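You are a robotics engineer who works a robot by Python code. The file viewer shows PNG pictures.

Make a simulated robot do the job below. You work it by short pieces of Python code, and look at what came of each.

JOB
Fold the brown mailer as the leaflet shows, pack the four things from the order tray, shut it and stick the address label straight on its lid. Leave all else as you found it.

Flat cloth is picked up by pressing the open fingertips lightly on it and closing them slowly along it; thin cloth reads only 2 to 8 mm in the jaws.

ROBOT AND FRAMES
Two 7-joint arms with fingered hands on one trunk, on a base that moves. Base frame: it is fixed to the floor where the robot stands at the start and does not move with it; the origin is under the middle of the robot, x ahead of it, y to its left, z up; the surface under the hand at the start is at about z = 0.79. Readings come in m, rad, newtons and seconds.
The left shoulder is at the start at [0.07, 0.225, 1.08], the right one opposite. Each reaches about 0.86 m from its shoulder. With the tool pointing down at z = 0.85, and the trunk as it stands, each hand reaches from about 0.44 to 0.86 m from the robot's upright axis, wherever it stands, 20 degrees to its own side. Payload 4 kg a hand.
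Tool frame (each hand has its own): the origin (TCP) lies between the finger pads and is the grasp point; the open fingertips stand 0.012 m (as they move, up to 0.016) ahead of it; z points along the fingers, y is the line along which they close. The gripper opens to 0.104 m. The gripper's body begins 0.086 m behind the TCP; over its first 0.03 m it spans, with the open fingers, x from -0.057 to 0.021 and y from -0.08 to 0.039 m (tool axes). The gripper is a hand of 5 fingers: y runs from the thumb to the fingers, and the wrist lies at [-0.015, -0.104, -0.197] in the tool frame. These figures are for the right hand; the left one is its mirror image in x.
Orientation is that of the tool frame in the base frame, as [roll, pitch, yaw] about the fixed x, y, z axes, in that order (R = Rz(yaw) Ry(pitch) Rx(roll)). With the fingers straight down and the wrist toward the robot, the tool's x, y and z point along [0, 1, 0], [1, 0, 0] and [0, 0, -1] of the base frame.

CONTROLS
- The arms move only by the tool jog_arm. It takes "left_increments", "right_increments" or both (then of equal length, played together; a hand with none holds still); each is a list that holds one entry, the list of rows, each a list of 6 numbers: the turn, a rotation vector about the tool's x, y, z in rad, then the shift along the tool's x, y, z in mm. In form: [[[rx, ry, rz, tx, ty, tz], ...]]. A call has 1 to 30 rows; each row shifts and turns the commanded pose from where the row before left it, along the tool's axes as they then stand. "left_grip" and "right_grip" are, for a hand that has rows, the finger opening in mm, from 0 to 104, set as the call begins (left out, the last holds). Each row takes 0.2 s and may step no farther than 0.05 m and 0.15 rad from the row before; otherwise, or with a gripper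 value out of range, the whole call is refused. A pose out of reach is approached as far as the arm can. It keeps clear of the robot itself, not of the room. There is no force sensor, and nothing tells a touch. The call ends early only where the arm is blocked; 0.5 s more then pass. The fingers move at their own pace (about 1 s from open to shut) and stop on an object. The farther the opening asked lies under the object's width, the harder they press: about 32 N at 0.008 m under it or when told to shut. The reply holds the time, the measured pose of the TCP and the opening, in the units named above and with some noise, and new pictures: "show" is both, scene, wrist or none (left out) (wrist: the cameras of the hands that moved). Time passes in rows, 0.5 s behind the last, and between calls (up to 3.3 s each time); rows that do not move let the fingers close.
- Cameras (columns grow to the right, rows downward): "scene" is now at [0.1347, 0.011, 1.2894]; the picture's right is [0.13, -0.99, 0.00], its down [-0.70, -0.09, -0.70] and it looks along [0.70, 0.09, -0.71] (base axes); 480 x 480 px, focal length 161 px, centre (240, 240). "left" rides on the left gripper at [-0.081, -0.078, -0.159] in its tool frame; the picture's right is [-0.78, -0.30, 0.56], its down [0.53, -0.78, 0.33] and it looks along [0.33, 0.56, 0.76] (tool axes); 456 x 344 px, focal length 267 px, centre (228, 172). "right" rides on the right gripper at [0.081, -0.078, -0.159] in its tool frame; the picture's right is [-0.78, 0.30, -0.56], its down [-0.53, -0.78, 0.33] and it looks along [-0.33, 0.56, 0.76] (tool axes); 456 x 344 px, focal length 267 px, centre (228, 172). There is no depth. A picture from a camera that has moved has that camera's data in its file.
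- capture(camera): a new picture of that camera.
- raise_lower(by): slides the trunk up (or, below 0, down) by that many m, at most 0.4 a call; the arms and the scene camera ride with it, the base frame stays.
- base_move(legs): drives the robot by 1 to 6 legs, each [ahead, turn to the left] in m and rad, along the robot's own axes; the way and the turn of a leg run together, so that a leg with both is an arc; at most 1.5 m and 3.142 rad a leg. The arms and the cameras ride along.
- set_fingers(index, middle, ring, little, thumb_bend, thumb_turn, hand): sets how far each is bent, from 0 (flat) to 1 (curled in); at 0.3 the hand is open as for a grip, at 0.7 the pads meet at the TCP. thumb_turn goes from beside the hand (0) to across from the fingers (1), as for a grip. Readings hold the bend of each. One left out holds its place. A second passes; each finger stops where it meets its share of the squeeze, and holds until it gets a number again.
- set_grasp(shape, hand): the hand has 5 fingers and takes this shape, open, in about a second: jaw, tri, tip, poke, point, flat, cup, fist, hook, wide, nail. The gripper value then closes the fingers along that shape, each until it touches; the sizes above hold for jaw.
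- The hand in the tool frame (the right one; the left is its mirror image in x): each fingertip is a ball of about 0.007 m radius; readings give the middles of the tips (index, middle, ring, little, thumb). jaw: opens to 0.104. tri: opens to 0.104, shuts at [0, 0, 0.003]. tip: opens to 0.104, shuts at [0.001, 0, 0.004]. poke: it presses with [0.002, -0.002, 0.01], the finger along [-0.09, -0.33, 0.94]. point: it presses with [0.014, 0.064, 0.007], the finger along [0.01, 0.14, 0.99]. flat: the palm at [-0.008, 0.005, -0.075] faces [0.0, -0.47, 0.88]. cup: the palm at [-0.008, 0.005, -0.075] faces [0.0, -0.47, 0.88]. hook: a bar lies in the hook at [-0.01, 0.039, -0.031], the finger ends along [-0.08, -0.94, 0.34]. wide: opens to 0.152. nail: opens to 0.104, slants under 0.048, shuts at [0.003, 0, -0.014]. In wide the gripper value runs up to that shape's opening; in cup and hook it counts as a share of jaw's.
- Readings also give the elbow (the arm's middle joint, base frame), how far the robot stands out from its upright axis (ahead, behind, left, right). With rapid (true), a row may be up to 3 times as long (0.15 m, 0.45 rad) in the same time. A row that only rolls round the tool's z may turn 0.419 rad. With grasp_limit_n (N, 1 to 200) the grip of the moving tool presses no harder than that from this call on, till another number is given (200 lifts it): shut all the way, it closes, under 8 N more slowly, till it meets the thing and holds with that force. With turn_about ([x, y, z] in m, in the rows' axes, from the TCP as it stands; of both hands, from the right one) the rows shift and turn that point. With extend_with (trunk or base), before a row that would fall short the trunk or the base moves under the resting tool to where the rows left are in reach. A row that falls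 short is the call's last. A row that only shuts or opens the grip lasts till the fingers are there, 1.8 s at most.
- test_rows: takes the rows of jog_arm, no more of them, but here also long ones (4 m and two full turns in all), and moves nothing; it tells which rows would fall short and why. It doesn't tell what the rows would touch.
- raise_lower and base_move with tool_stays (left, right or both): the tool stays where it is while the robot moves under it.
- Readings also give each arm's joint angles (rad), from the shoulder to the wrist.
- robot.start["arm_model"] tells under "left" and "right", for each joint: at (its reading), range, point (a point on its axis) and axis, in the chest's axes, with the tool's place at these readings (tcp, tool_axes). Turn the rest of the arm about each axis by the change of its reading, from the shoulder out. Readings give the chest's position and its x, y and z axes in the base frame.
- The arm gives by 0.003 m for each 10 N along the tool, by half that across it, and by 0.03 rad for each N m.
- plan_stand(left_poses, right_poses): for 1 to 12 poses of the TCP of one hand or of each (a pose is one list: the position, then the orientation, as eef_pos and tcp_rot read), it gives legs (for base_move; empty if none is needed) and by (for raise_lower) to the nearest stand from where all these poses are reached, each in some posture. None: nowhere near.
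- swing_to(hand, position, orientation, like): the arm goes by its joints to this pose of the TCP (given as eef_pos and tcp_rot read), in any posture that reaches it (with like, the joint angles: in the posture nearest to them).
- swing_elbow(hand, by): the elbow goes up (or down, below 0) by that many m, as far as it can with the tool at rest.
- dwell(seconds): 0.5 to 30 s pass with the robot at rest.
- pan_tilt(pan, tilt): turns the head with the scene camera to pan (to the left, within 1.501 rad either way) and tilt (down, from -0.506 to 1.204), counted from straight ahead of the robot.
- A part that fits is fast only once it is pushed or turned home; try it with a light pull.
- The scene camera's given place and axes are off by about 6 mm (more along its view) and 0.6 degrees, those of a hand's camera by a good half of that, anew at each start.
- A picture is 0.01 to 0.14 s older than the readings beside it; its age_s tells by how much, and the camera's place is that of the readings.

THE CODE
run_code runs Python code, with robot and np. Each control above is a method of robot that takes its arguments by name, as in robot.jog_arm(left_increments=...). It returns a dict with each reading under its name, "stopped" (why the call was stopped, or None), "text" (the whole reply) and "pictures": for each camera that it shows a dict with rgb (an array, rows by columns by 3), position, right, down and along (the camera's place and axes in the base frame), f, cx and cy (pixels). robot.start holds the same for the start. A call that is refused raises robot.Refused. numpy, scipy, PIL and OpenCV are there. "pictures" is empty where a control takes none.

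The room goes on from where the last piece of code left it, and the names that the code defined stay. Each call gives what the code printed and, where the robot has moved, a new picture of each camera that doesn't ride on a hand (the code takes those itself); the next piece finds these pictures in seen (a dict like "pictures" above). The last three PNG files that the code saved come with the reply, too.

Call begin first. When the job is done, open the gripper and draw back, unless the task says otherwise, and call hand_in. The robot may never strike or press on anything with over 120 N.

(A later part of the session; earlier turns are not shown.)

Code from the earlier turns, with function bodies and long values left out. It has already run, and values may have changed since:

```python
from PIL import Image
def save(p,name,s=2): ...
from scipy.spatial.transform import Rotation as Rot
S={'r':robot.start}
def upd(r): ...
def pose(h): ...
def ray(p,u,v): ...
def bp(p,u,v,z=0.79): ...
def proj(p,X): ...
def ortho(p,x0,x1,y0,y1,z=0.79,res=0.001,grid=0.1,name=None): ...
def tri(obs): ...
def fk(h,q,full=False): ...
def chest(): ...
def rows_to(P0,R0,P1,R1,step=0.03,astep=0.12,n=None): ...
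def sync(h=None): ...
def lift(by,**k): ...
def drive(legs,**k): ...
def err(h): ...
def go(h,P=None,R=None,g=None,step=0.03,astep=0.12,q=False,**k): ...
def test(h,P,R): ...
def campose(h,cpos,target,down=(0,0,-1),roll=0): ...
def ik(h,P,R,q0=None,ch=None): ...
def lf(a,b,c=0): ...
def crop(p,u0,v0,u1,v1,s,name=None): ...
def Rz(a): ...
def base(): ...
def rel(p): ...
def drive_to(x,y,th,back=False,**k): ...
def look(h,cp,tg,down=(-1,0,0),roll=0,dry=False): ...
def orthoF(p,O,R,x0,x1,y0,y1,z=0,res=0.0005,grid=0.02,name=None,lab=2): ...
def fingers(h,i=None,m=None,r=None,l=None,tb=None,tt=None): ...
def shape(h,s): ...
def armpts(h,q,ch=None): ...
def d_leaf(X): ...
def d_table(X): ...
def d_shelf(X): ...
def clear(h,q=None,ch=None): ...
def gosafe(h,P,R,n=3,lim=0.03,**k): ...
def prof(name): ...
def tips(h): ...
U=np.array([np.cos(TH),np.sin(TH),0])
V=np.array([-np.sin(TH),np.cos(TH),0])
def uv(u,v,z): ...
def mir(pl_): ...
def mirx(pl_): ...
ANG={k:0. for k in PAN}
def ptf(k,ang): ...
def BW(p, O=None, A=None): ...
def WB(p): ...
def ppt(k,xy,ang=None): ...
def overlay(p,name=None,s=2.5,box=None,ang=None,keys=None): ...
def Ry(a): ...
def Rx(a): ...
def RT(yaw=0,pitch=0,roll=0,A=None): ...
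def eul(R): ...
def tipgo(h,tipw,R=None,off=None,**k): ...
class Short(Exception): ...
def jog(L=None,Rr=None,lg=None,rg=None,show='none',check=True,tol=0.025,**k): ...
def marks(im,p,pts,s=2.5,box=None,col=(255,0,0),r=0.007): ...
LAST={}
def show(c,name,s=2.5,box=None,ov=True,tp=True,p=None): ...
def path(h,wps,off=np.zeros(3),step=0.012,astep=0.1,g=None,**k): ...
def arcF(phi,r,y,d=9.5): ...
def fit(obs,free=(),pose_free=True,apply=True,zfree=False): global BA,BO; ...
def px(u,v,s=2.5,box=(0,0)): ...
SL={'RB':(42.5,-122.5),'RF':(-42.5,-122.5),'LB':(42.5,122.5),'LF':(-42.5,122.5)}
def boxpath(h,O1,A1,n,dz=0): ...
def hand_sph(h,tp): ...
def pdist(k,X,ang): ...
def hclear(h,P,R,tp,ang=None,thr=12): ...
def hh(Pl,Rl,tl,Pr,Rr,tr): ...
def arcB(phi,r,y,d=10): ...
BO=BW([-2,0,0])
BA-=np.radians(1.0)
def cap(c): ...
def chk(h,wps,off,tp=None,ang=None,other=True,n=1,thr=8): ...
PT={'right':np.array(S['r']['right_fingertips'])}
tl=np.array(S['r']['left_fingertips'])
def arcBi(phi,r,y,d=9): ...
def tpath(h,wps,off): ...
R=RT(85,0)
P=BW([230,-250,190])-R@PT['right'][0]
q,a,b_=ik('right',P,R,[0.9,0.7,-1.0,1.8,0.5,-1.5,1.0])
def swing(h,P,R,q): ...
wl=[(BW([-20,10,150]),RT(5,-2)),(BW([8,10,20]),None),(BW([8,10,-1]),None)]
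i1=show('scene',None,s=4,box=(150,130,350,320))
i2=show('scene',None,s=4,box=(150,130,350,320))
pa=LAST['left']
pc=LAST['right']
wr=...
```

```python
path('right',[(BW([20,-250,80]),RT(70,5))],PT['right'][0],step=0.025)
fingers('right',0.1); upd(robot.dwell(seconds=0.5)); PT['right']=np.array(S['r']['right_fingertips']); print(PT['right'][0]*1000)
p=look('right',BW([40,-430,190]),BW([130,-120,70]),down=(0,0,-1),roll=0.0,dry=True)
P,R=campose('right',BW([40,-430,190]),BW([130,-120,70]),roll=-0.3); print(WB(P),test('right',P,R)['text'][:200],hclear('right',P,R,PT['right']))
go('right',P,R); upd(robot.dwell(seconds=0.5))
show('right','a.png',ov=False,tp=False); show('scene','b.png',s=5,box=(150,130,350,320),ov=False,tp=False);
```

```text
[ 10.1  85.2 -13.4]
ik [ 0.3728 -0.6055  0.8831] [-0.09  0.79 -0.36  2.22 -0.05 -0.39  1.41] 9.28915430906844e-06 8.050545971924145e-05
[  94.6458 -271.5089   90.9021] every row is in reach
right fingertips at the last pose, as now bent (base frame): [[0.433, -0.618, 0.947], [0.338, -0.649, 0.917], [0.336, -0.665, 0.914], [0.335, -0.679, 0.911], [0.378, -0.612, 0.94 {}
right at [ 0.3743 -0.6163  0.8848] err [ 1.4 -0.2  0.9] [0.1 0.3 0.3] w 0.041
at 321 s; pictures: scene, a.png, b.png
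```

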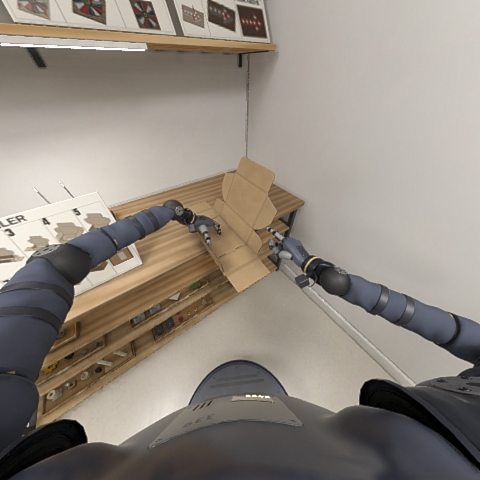

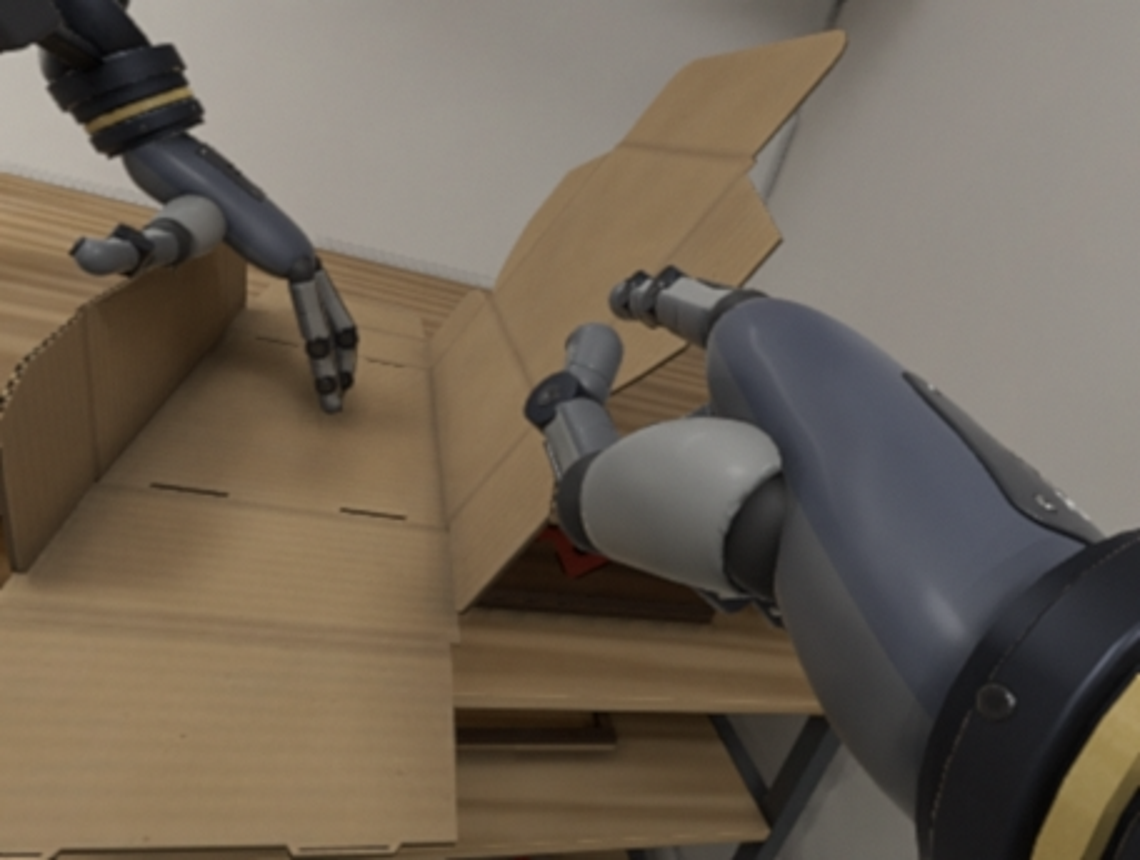

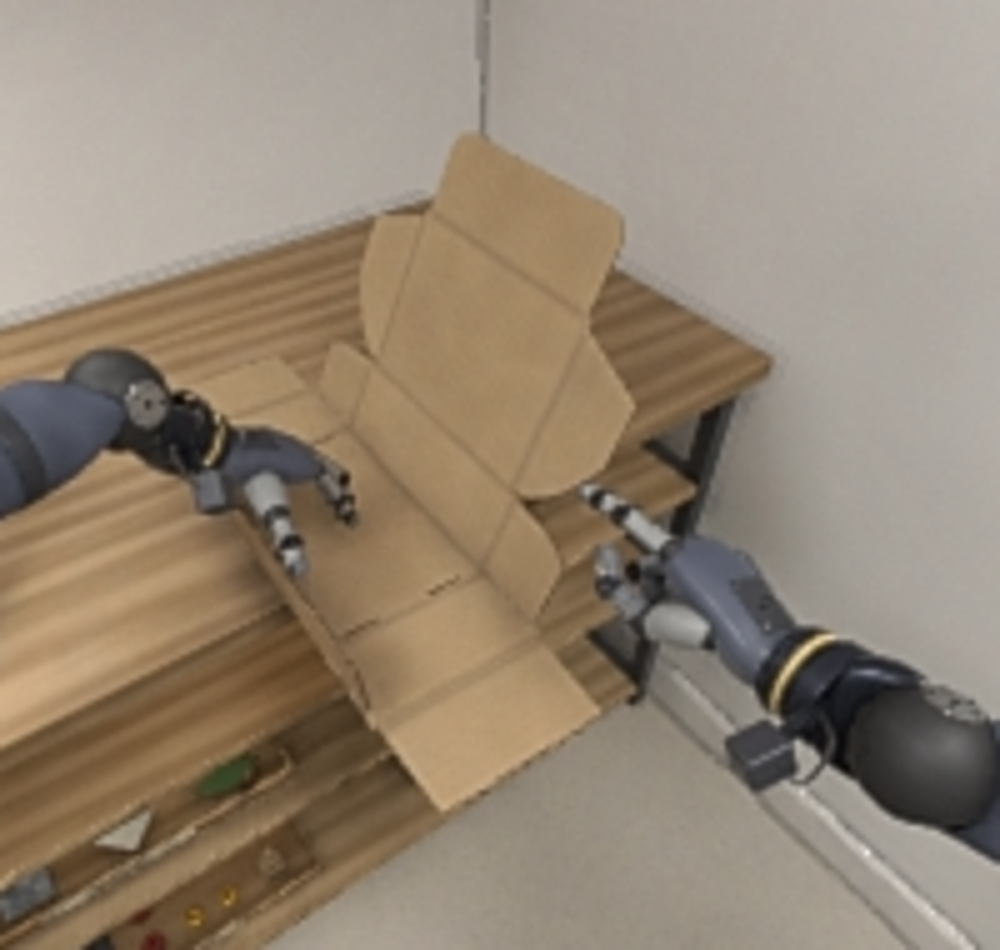

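```python
pc=LAST['right']; ps=LAST['scene']; sp=lambda u,v:px(u,v,5,(150,130))
ANG['B']=65
fit([(pc,'base',SL['RB'],px(373,513)),(pc,'base',SL['RF'],px(189,490)),(pc,'base',SL['LB'],px(384,362)),(pc,'R',(83,-211),px(459,641)),(pc,'lid',(167,118),px(492,291)),(pc,'lid',(326,-118),px(757,160)),(pc,'WR',(291,-192),px(783,238)),(pc,'lid',(326,118),px(612,150)),
 (pc,'F',(-165.5,-126),px(86,306)),(pc,'base',(82,-126),px(446,526)),
 (ps,'lid',(326,-118),sp(590,322)),(ps,'lid',(167,-118),sp(514,490)),(ps,'lid',(167,118),sp(377,359)),(ps,'WR',(291,-192),sp(635,407)),(ps,'base',SL['RB'],sp(446,586)),(ps,'base',SL['RF'],sp(362,628))],free=['B','lid','F','R'])
print(BO@U,BO@V,np.degrees(BA))
show('right','a.png',p=pc); show('left','b.png');
```

```text
shift [5.3 8.1 3.1 0. ] {'B': np.float64(66.3), 'lid': np.float64(-2.0), 'F': np.float64(86.0), 'R': np.float64(-1.1)} res [-0.6  1.4  1.3  1.6  0.2  1.  -0.1 -0.  -0.4  2.7 -0.7  0.6 -1.4  2.3  2.3 -2.3 -0.3  2.1  0.2  1.4 -1.6 -1.4 -2.3 -1.2 -1.7 -0.  -1.8 -1.2 -2.
 -1.1 -1.5 -1.3]
0.4216309493407109 -0.6321824437080493 -71.71981822017484
at 321 s; pictures: a.png, b.png
```

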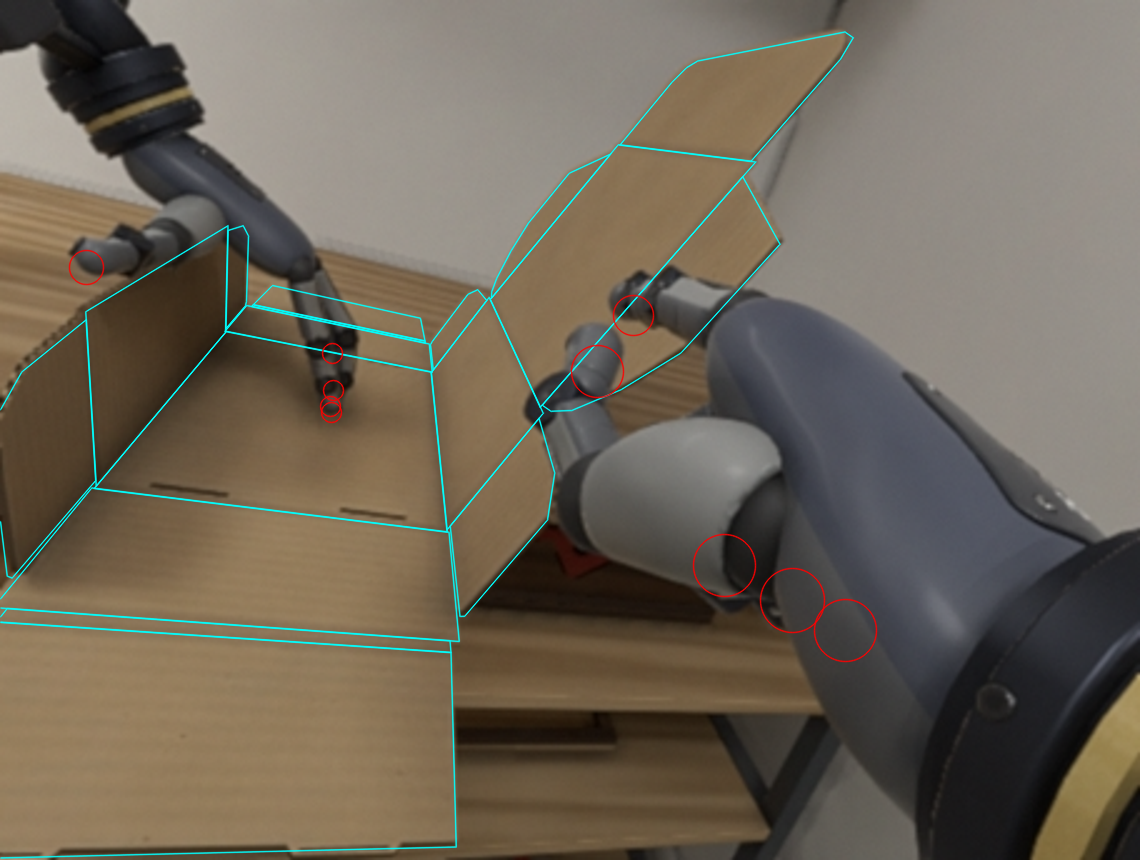

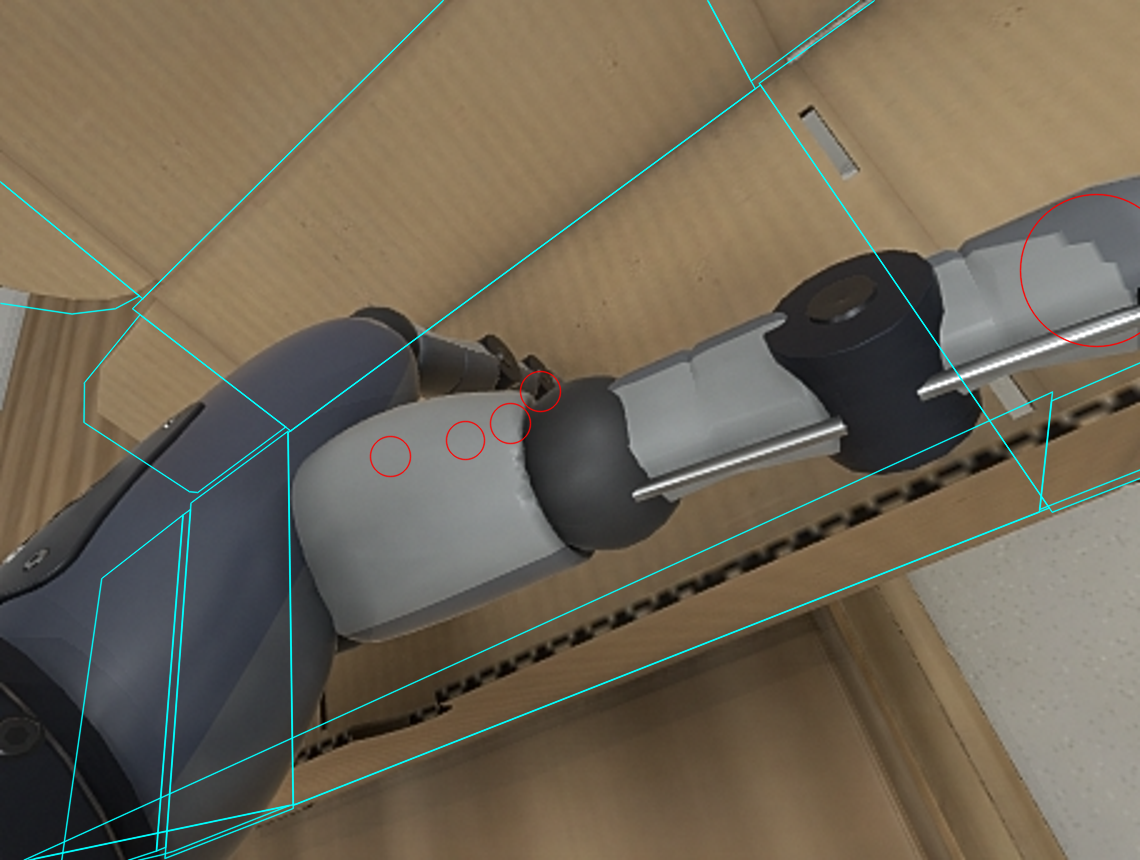

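```python
CAL={'scene':np.array([0,0,0,-0.5,-2.0,0]),'right':np.array([0,0.003,0,0,-1.5,0]),'left':np.zeros(6)}
def corr(p0_,c,x=None):
    x=CAL[c] if x is None else x; p=dict(p0_)
    p['position']=p0_['position']+x[0]*p0_['right']+x[1]*p0_['down']+x[2]*p0_['along']
    Rc=np.stack([p0_['right'],p0_['down'],p0_['along']],1)@Rot.from_rotvec([x[4]/p0_['f'],-x[3]/p0_['f'],np.radians(x[5])]).as_matrix()
    p['right'],p['down'],p['along']=Rc.T; p['raw']=p0_; return p
def cap(c): return corr(dict(robot.capture(camera=c)['pictures'][c]),c)
pc2=corr(pc,'right'); print(proj(pc,BO),proj(pc2,BO))
pa=LAST['left']; pc=pc2
fit([(pc,'base',SL['RB'],px(373,513)),(pc,'base',SL['RF'],px(189,490)),(pc,'base',SL['LB'],px(384,362)),(pc,'R',(83,-211),px(459,641)),(pc,'lid',(167,118),px(492,291)),(pc,'lid',(326,-118),px(757,160)),(pc,'WR',(291,-192),px(783,238)),(pc,'lid',(326,118),px(612,150)),
 (pc,'F',(-165.5,-126),px(86,306)),(pc,'base',(82,-126),px(446,526)),
 (pa,'base',SL['RB'],px(829,143)),(pa,'base',(83.5,-126),px(790,62)),(pa,'lid',(167,118),px(160,282)),(pa,'F',((-165.5,-100,-1.5),(-165.5,100,-1.5)),px(800,545)),
 (ps,'lid',(326,-118),sp(590,322)),(ps,'lid',(167,-118),sp(514,490)),(ps,'lid',(167,118),sp(377,359)),(ps,'WR',(291,-192),sp(635,407)),(ps,'base',SL['RB'],sp(446,586)),(ps,'base',SL['RF'],sp(362,628))],free=['B','lid','F','R'],zfree=True,apply=False)
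print(S['r']['robot x, y, heading'],S['r']['chest position'],S['r']['chest axes'])
```

```text
[125.8216 164.6461] [125.8002 161.3512]
shift [-9.4 -3.5 -0.4 -1.6] {'B': np.float64(67.2), 'lid': np.float64(-2.8), 'F': np.float64(84.8), 'R': np.float64(2.1)} res [-1.5  2.8 -1.5  2.7  0.5  0.5  0.2  0.1  0.   1.4  2.4 -2.8  2.2 -0.1  3.8 -4.9 -7.   1.1 -0.   2.9 -1.7  2.5 -2.6  2.9 -1.6  0.1 -2.6 -0.   0.2
 -1.1  0.5 -0.6  1.1 -0.3  0.7 -0.8  0.6 -0.5  0.5]
[-0.0881, -0.3732, -0.168] [-0.088, -0.3731, 1.1361] [[0.9851, -0.1722, 0.0014], [0.1722, 0.9851, 0.0003], [-0.0014, 0.0, 1.0]]
at 321 s; pictures: none, as the robot has not moved
```

```python
ANG.update(B=66,lid=-2,F=85,R=-1)
fit([(pa,'base',SL['RB'],px(829,143)),(pa,'base',(83.5,-126),px(790,62)),(pa,'lid',(167,118),px(160,282)),(pa,'base',(-59,-122.5),px(1022,416)),(pa,'base',((-82,0),(-82,100)),px(700,652))])
print(BO@U,BO@V,np.degrees(BA))
def tp_(h): return np.array(S['r'][h+'_fingertips'])
fingers('right',0.15); upd(robot.dwell(seconds=0.5)); PT['right']=tp_('right'); print(PT['right'][0]*1000)
wr=[(BW([150,-250,60]),RT(105,10)),(BW([160,-190,42]),RT(115,12)),(arcB(52,62,-110),RT(128,12)),(arcB(62,62,-95),RT(132,10)),(arcB(92,62,-95),RT(135,8),{'B':92})]
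chk('right',wr,PT['right'][0]); print(tpath('right',wr,PT['right'][0]))
```

```text
shift [-11.9  -2.5  -0.3   0. ] {} res [ 1.   0.7 -0.4  1.  -1.5 -1.   0.3 -0.6 -0.3]
0.40961430220756984 -0.6303837340153663 -72.03613375073188
[ 9.5 78.9 -8.5]
0 [ 150. -250.   60.] {}   
1 [ 160. -190.   42.] {}   
2 [ 128. -110.   43.] {}   
3 [120. -95.  50.] {'B': (4, 'idx'), 'lid': (4, 'idx'), 'WR': (4, 'idx')}   
4 [ 90. -95.  62.] {'B': (0, 'idx')}   
every row is in reach
at 322 s; pictures: scene
```

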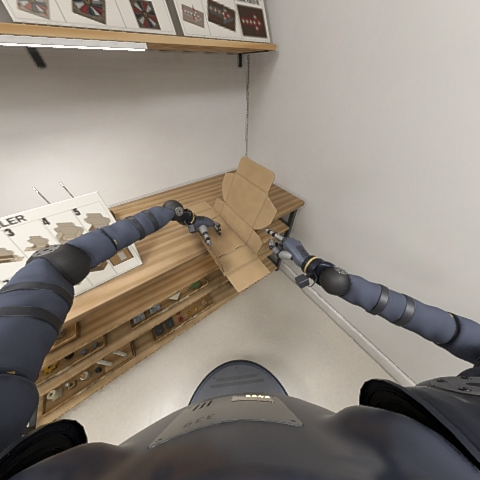

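```python
def P2(h,wps,off,**k): return path(h,[w_[:2] for w_ in wps],off,**k)
SB=(150,110,350,320)
P2('right',wr[:3],PT['right'][0],step=0.02); P2('right',wr[3:],PT['right'][0],step=0.008); upd(robot.dwell(seconds=1.5))
print(WB(tips('right'))[0],WB(wr[-1][0]),tp_('right')[0])
ANG['B']=90; ANG['lid']=0; i1=show('scene',None,s=4,box=SB)
P2('right',[(arcB(60,62,-100),RT(130,10))],PT['right'][0],step=0.008); upd(robot.dwell(seconds=1.5))
ANG['B']=80; i2=show('scene',None,s=4,box=SB); Image.fromarray(np.hstack([i1,i2])).save('b.png')
```

```text
[ 81.1391 -92.4398  69.7253] [ 89.8301 -95.      62.3112] [ 0.0142  0.0878 -0.0148]
at 333 s; pictures: scene, b.png
```

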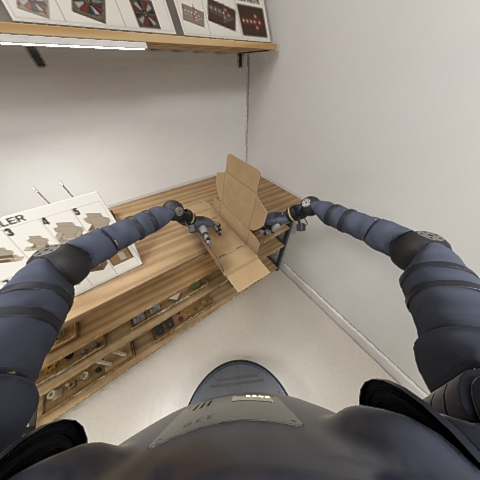

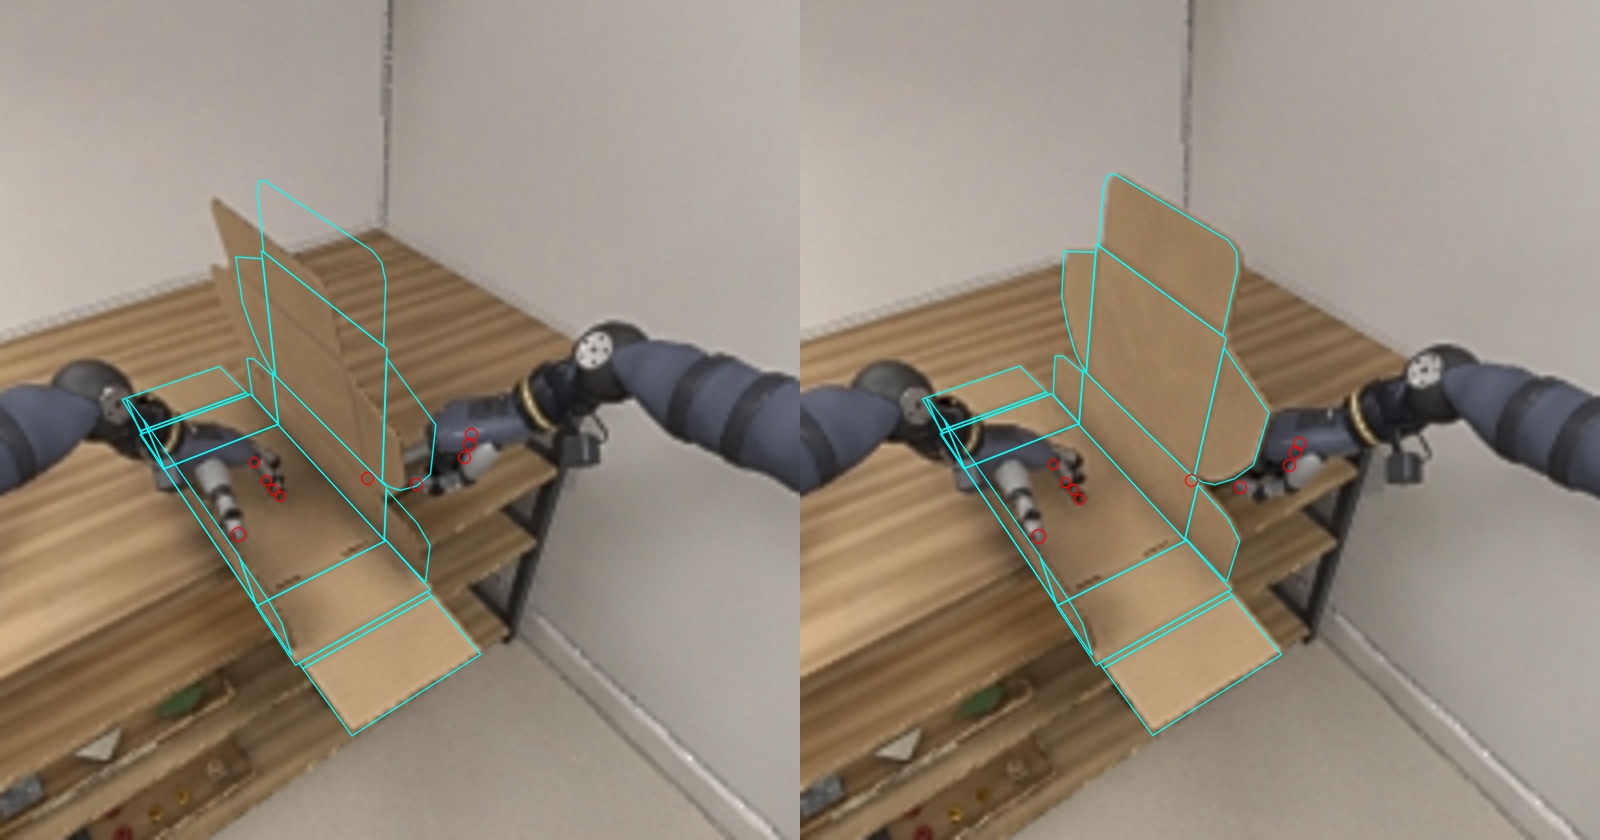

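```python
print(tp_('right')[0])
P2('right',[(arcB(80,62,-95),RT(135,8)),(arcB(100,62,-95),RT(135,8))],PT['right'][0],step=0.008); upd(robot.dwell(seconds=1.5))
print(WB(tips('right'))[0],tp_('right')[0])
ANG['B']=110; i1=show('scene',None,s=4,box=SB)
P2('right',[(arcB(80,62,-95),RT(135,8)),(arcB(66,62,-105),RT(130,10))],PT['right'][0],step=0.008); upd(robot.dwell(seconds=1.5))
ANG['B']=87; i2=show('scene',None,s=4,box=SB); Image.fromarray(np.hstack([i1,i2])).save('b.png')
```

```text
[ 0.0192  0.0893 -0.0167]
[ 66.6451 -96.0904  74.6042] [ 0.0221  0.0897 -0.0171]
at 339 s; pictures: scene, b.png
```

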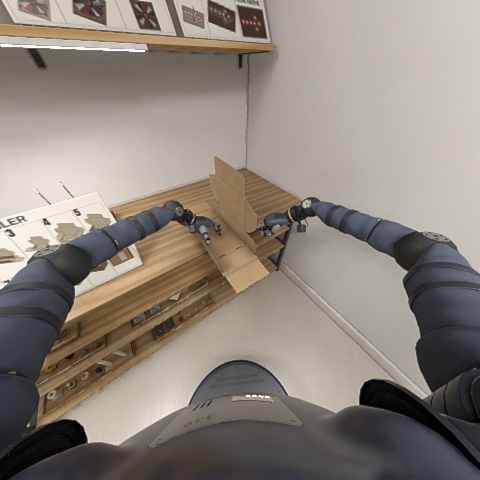

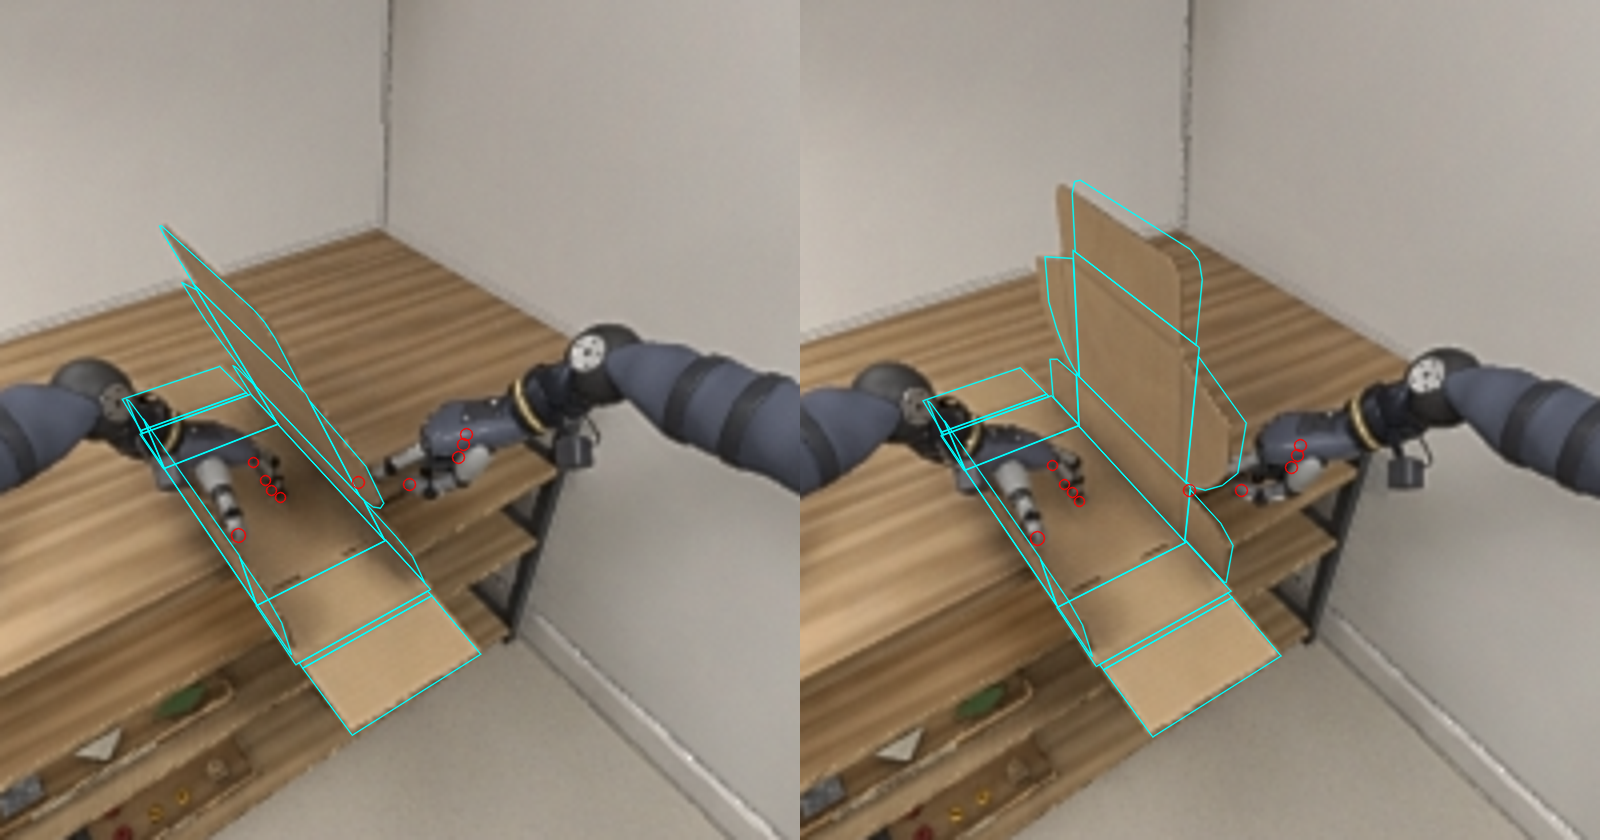

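```python
ANG['B']=91
def earpt(k,psi,r=55,z=40,d=9.5):
    sx=1 if k[0]=='B' else -1; sy=1 if k[1]=='L' else -1
    a=np.radians(psi); R,t=ptf(k[0],ANG)
    loc=np.array([sx*(82+z), sy*(126+r*np.cos(a)+d*np.sin(a)), r*np.sin(a)-d*np.cos(a)])
    return BW(R@loc+t)
P2('right',[(BW([140,-200,55]),RT(110,10))],tp_('right')[0],step=0.02)
fingers('right',0.2); fingers('right',0.08); upd(robot.dwell(seconds=1.0)); PT['right']=tp_('right'); print(PT['right'][0]*1000)
wr=[(earpt('BR',-20),RT(105,8))]+[(earpt('BR',a),RT(y_,8),{'BR':a}) for a,y_ in [(0,105),(20,102),(40,98),(60,94),(80,90),(100,85),(115,82),(128,80)]]
chk('right',wr,PT['right'][0]); print(tpath('right',wr,PT['right'][0]))
```

```text
[ 10.   86.4 -15. ]
0 [ 109. -174.   40.] {}   
1 [  91. -181.   40.] {'BR': (0, 'idx')}   
2 [  71. -181.   40.] {'BR': (-1, 'idx')}   
3 [  53. -174.   40.] {'BR': (0, 'idx')}   
4 [  38. -162.   39.] {'BR': (-1, 'idx')}   
5 [  29. -145.   39.] {'BR': (-1, 'idx')}   
6 [  25. -126.   39.] {'BR': (-1, 'idx')}   
7 [  27. -111.   39.] {'BR': (-1, 'idx')}   
8 [  32. -100.   39.] {'BR': (0, 'idx')}   
every row is in reach
at 345 s; pictures: scene
```

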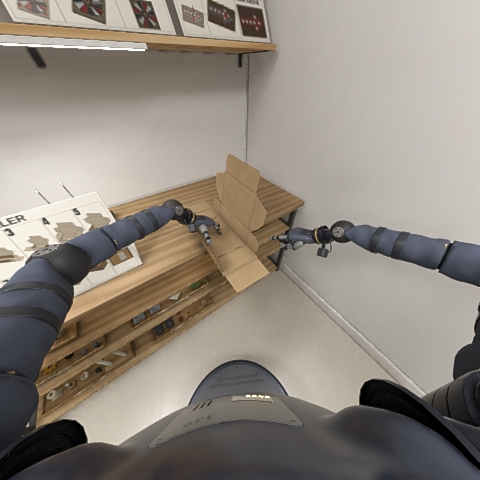

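```python
def earwps(k,spec,r=50,z=36,pit=8): return [(earpt(k,a,r,z),RT(y_,pit),{k:max(a,0)}) for a,y_ in spec]
wr=earwps('BR',[(-20,105),(0,105),(20,102),(40,98),(60,94),(80,90),(100,85),(115,82),(128,80)])
P2('right',wr[:5],PT['right'][0],step=0.008); upd(robot.dwell(seconds=0.5)); print(WB(tips('right'))[0],WB(wr[4][0]))
ANG['BR']=60; show('right','a.png')
P2('right',wr[5:],PT['right'][0],step=0.008); upd(robot.dwell(seconds=2)); print(WB(tips('right'))[0],WB(wr[-1][0]))
ANG['BR']=128; show('right','b.png'); show('left','c.png');
```

```text
[  47.9992 -153.0932   46.7754] [  42.8263 -159.2272   35.3217]
[ 49.747  -96.3453  50.7619] [  36.1293 -102.703    35.2048]
at 354 s; pictures: scene, a.png, b.png, c.png
```

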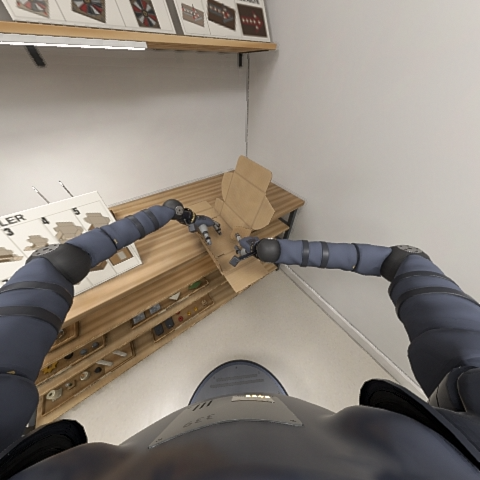

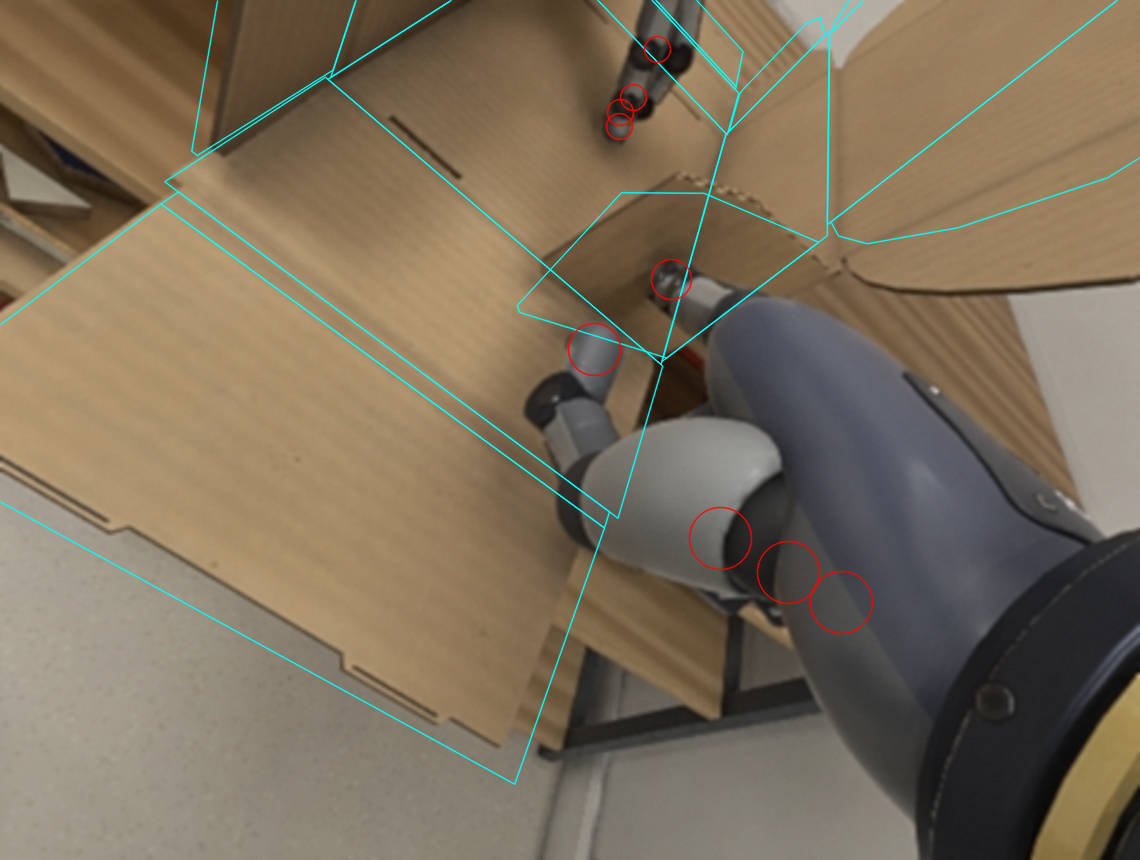

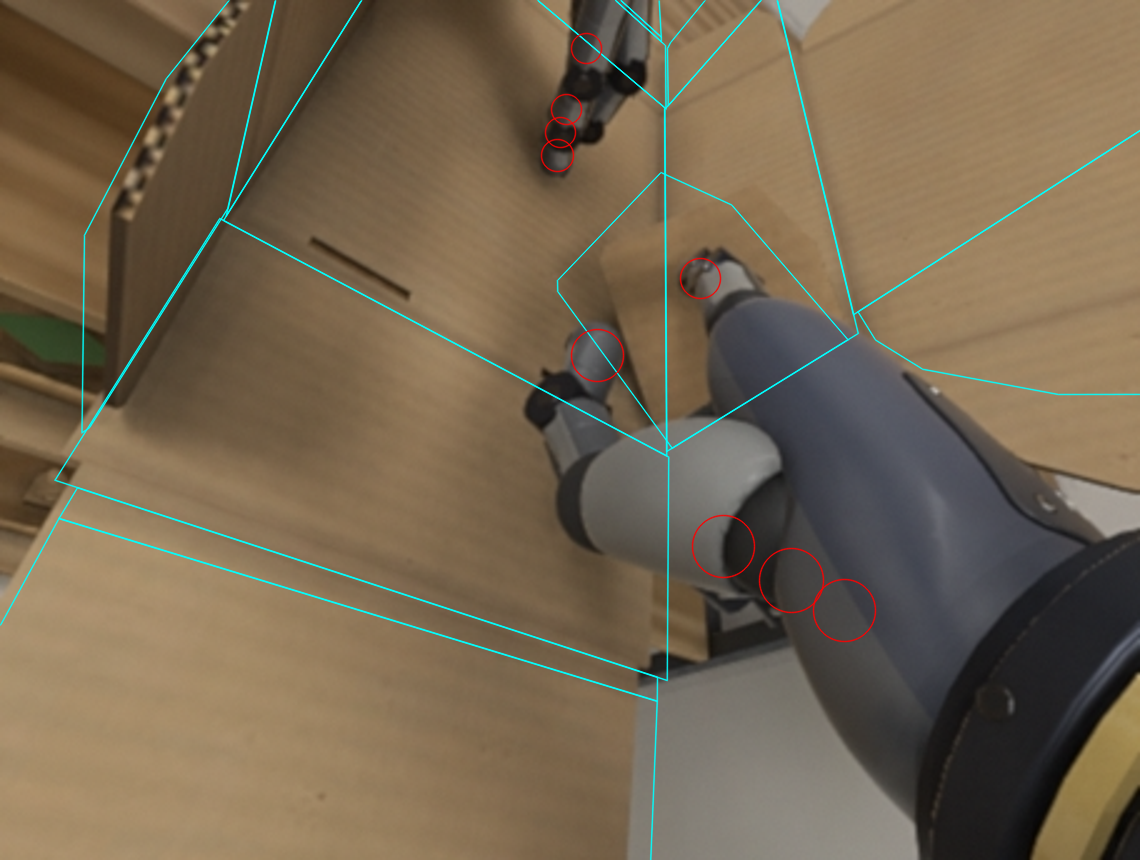

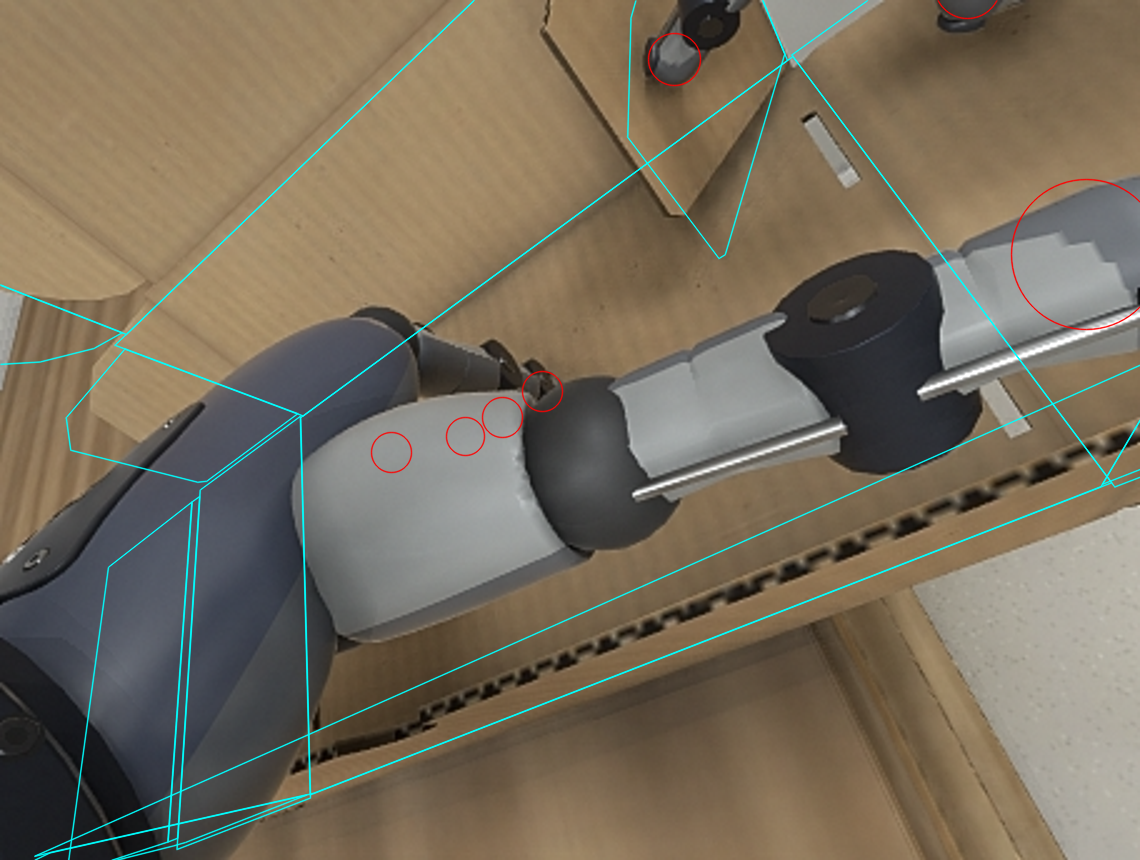

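```python
ANG['B']=68
P2('right',[(BW([40,-135,36]),RT(82,8)),(BW([35,-200,45]),RT(85,8))],PT['right'][0],step=0.01); upd(robot.dwell(seconds=1.5))
ANG['BR']=100
print(tp_('right')[0])
show('right','b.png'); show('left','c.png');
```

```text
[-0.0047  0.1031 -0.0406]
at 359 s; pictures: scene, b.png, c.png
```

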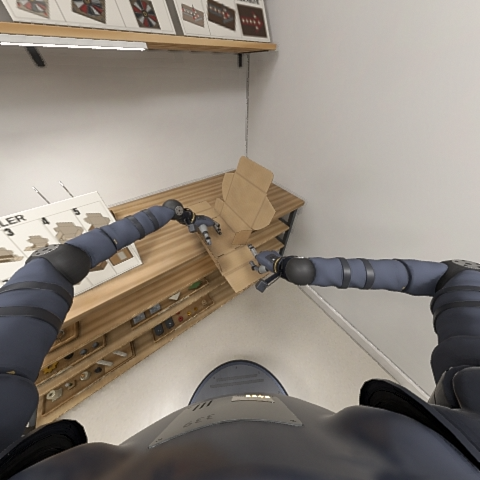

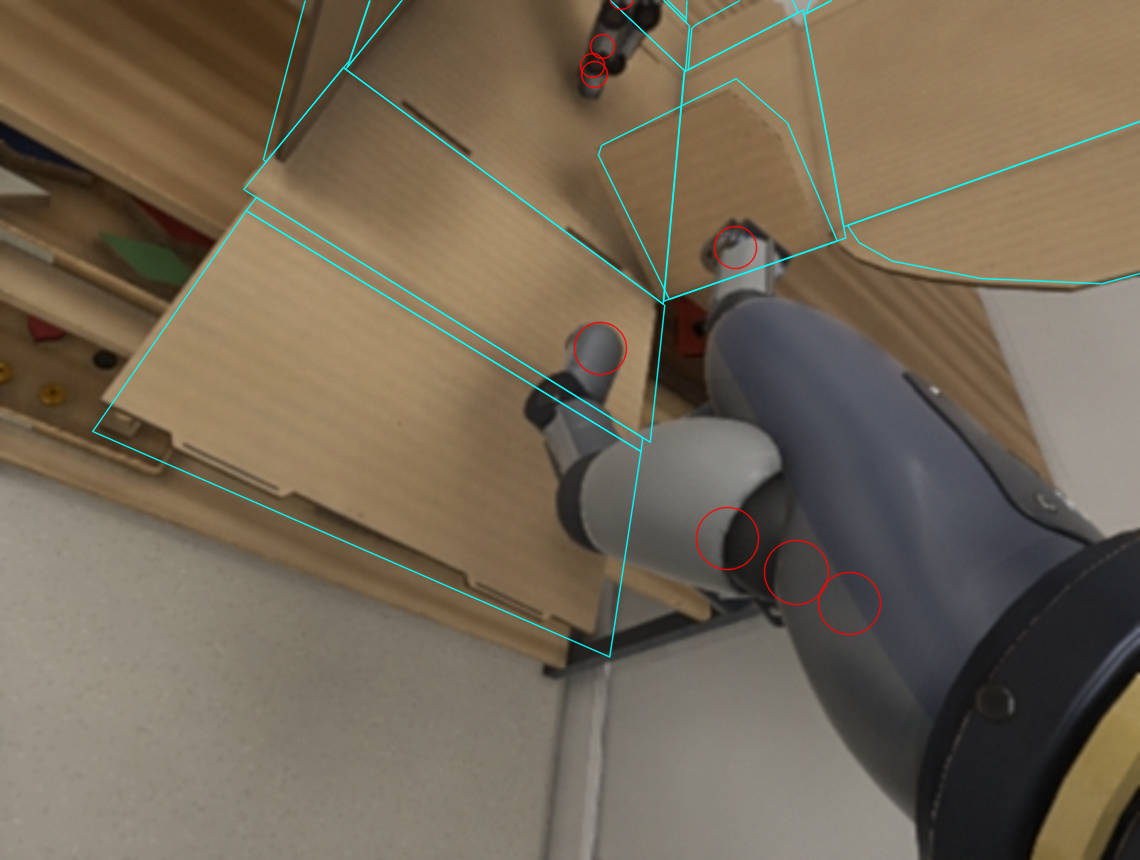

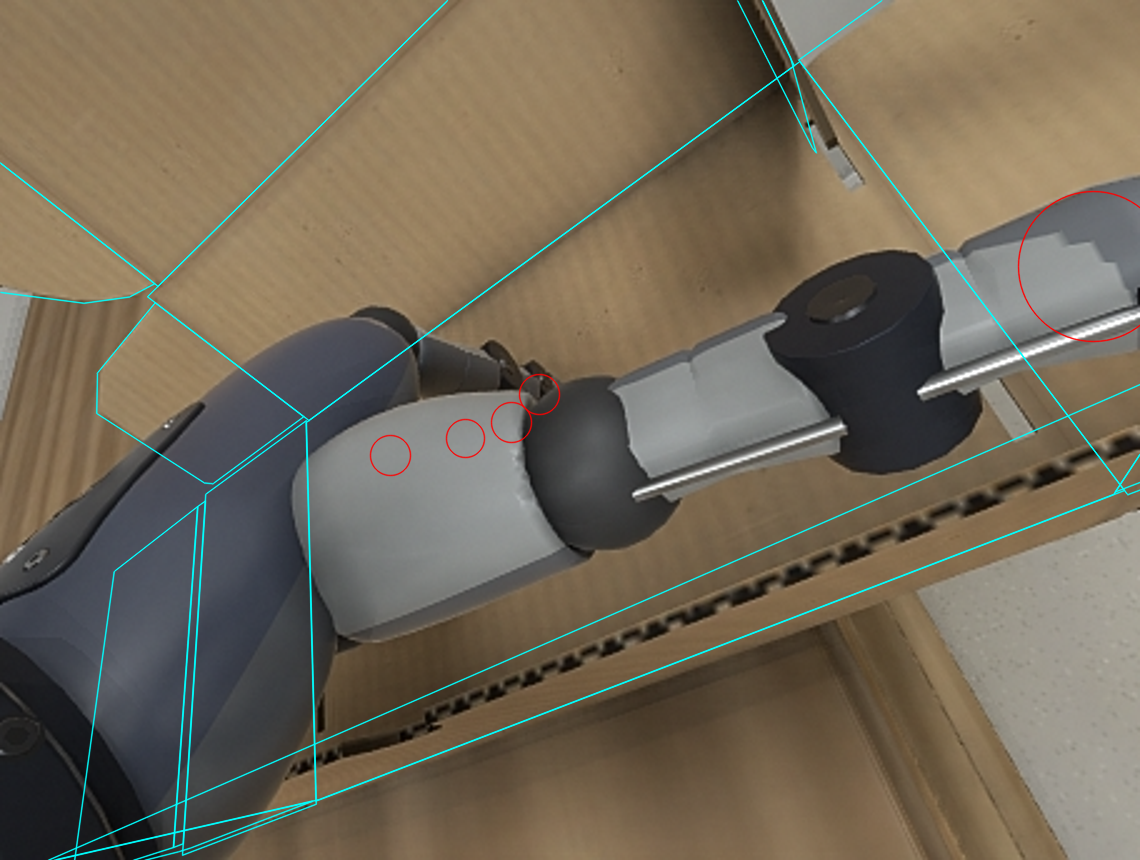

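```python
ANG.update(B=67,BR=94,R=-5)
P2('right',[(BW([80,-240,55]),RT(100,8))],tp_('right')[0],step=0.02)
fingers('right',0.3); fingers('right',0.15); upd(robot.dwell(seconds=1.0)); PT['right']=tp_('right'); print(PT['right'][0]*1000)
wr=[(BW([160,-230,45]),RT(110,12)),(BW([160,-190,38]),RT(115,12)),(arcB(52,56,-110),RT(128,12)),(arcB(62,56,-95),RT(132,10)),(arcB(86,56,-95),RT(135,8),{'B':86})]
chk('right',wr,PT['right'][0])
P2('right',wr[:3],PT['right'][0],step=0.02); P2('right',wr[3:],PT['right'][0],step=0.008); upd(robot.dwell(seconds=1.0))
print(WB(tips('right'))[0],WB(wr[-1][0]),tp_('right')[0])
ANG['B']=90; show('scene','b.png',s=4,box=SB); show('left','a.png');
```

```text
[ 9.1 79.3 -8.4]
0 [ 160. -230.   45.] {}   
1 [ 160. -190.   38.] {}   
2 [ 124. -110.   38.] {}   
3 [117. -95.  45.] {'B': (5, 'idx'), 'lid': (6, 'idx'), 'WR': (7, 'idx')}   
4 [ 96. -95.  55.] {'B': (0, 'idx')}   
[ 96.3752 -95.5222  54.0915] [ 95.882 -95.     55.166] [ 0.0095  0.0771 -0.0074]
at 370 s; pictures: scene, b.png, a.png
```

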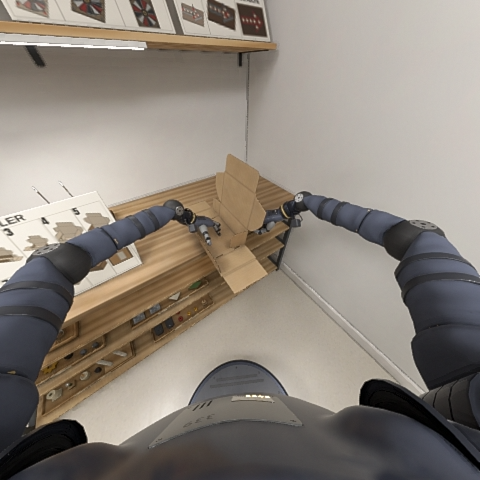

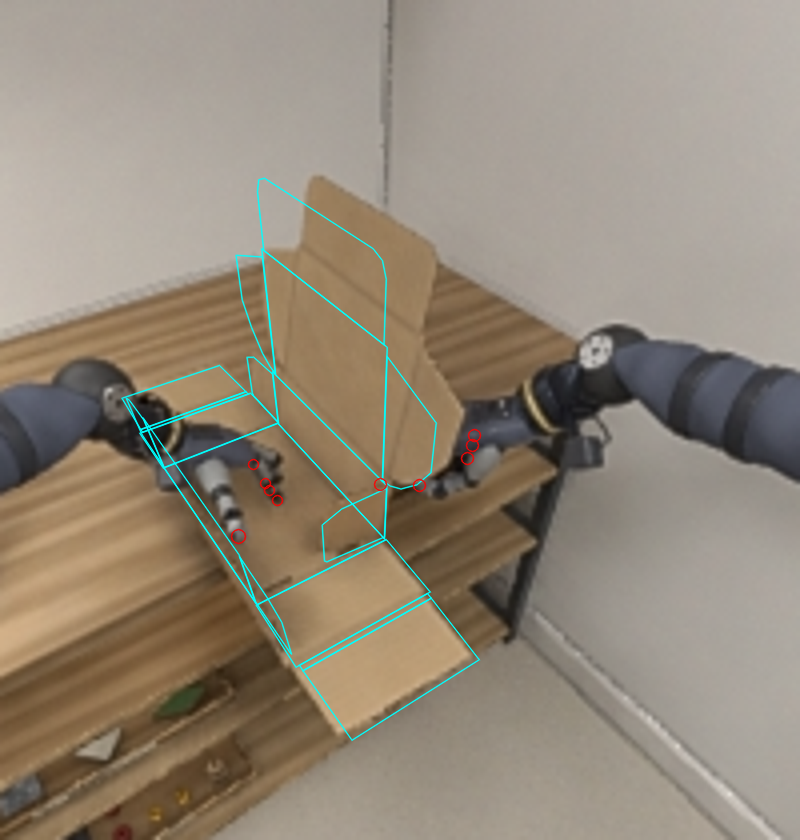

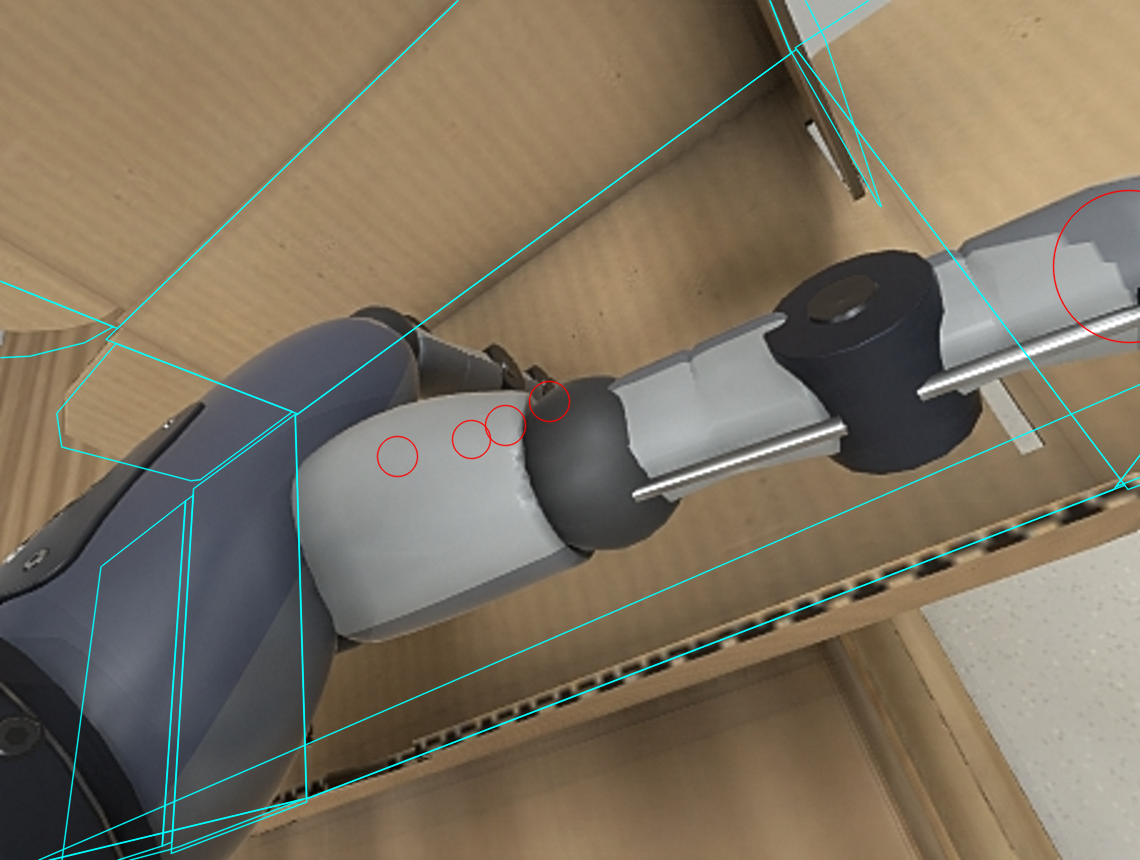

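```python
pa=LAST['left']
ANG['B']=80
fit([(pa,'base',(59,-122.5),px(811,122)),(pa,'base',(-59,-122.5),px(1033,450)),(pa,'base',((-82,0,-3),(-82,100,-3)),px(700,682)),(pa,'base',((82,0),(82,100)),px(600,205)),(pa,'lid',(167,118),px(124,309)),(pa,'F',((-165.5,-100,-1.5),(-165.5,100,-1.5)),px(800,602))],free=['B','F'])
P2('right',[(arcB(93,56,-95),RT(135,8))],PT['right'][0],step=0.005); upd(robot.dwell(seconds=1.0))
print(WB(tips('right'))[0],tp_('right')[0])
ANG['B']=90; i1=show('scene',None,s=4,box=SB); show('left','a.png')
upd(robot.dwell(seconds=30)); i2=show('scene',None,s=4,box=SB); print(WB(tips('right'))[0],tp_('right')[0])
Image.fromarray(np.hstack([i1,i2])).save('b.png'); show('left','c.png');
```

```text
shift [ 1.1  8.  -0.7 -0. ] {'B': np.float64(77.2), 'F': np.float64(86.1)} res [ 0.8  0.3 -0.5 -0.9  0.4  1.7 -1.9 -1.   0. ]
[ 84.8255 -91.5646  63.0348] [ 0.011   0.0862 -0.0135]
[  83.598  -109.7056   82.0025] [ 0.025   0.0757 -0.0344]
at 402 s; pictures: scene, a.png, b.png, c.png
```

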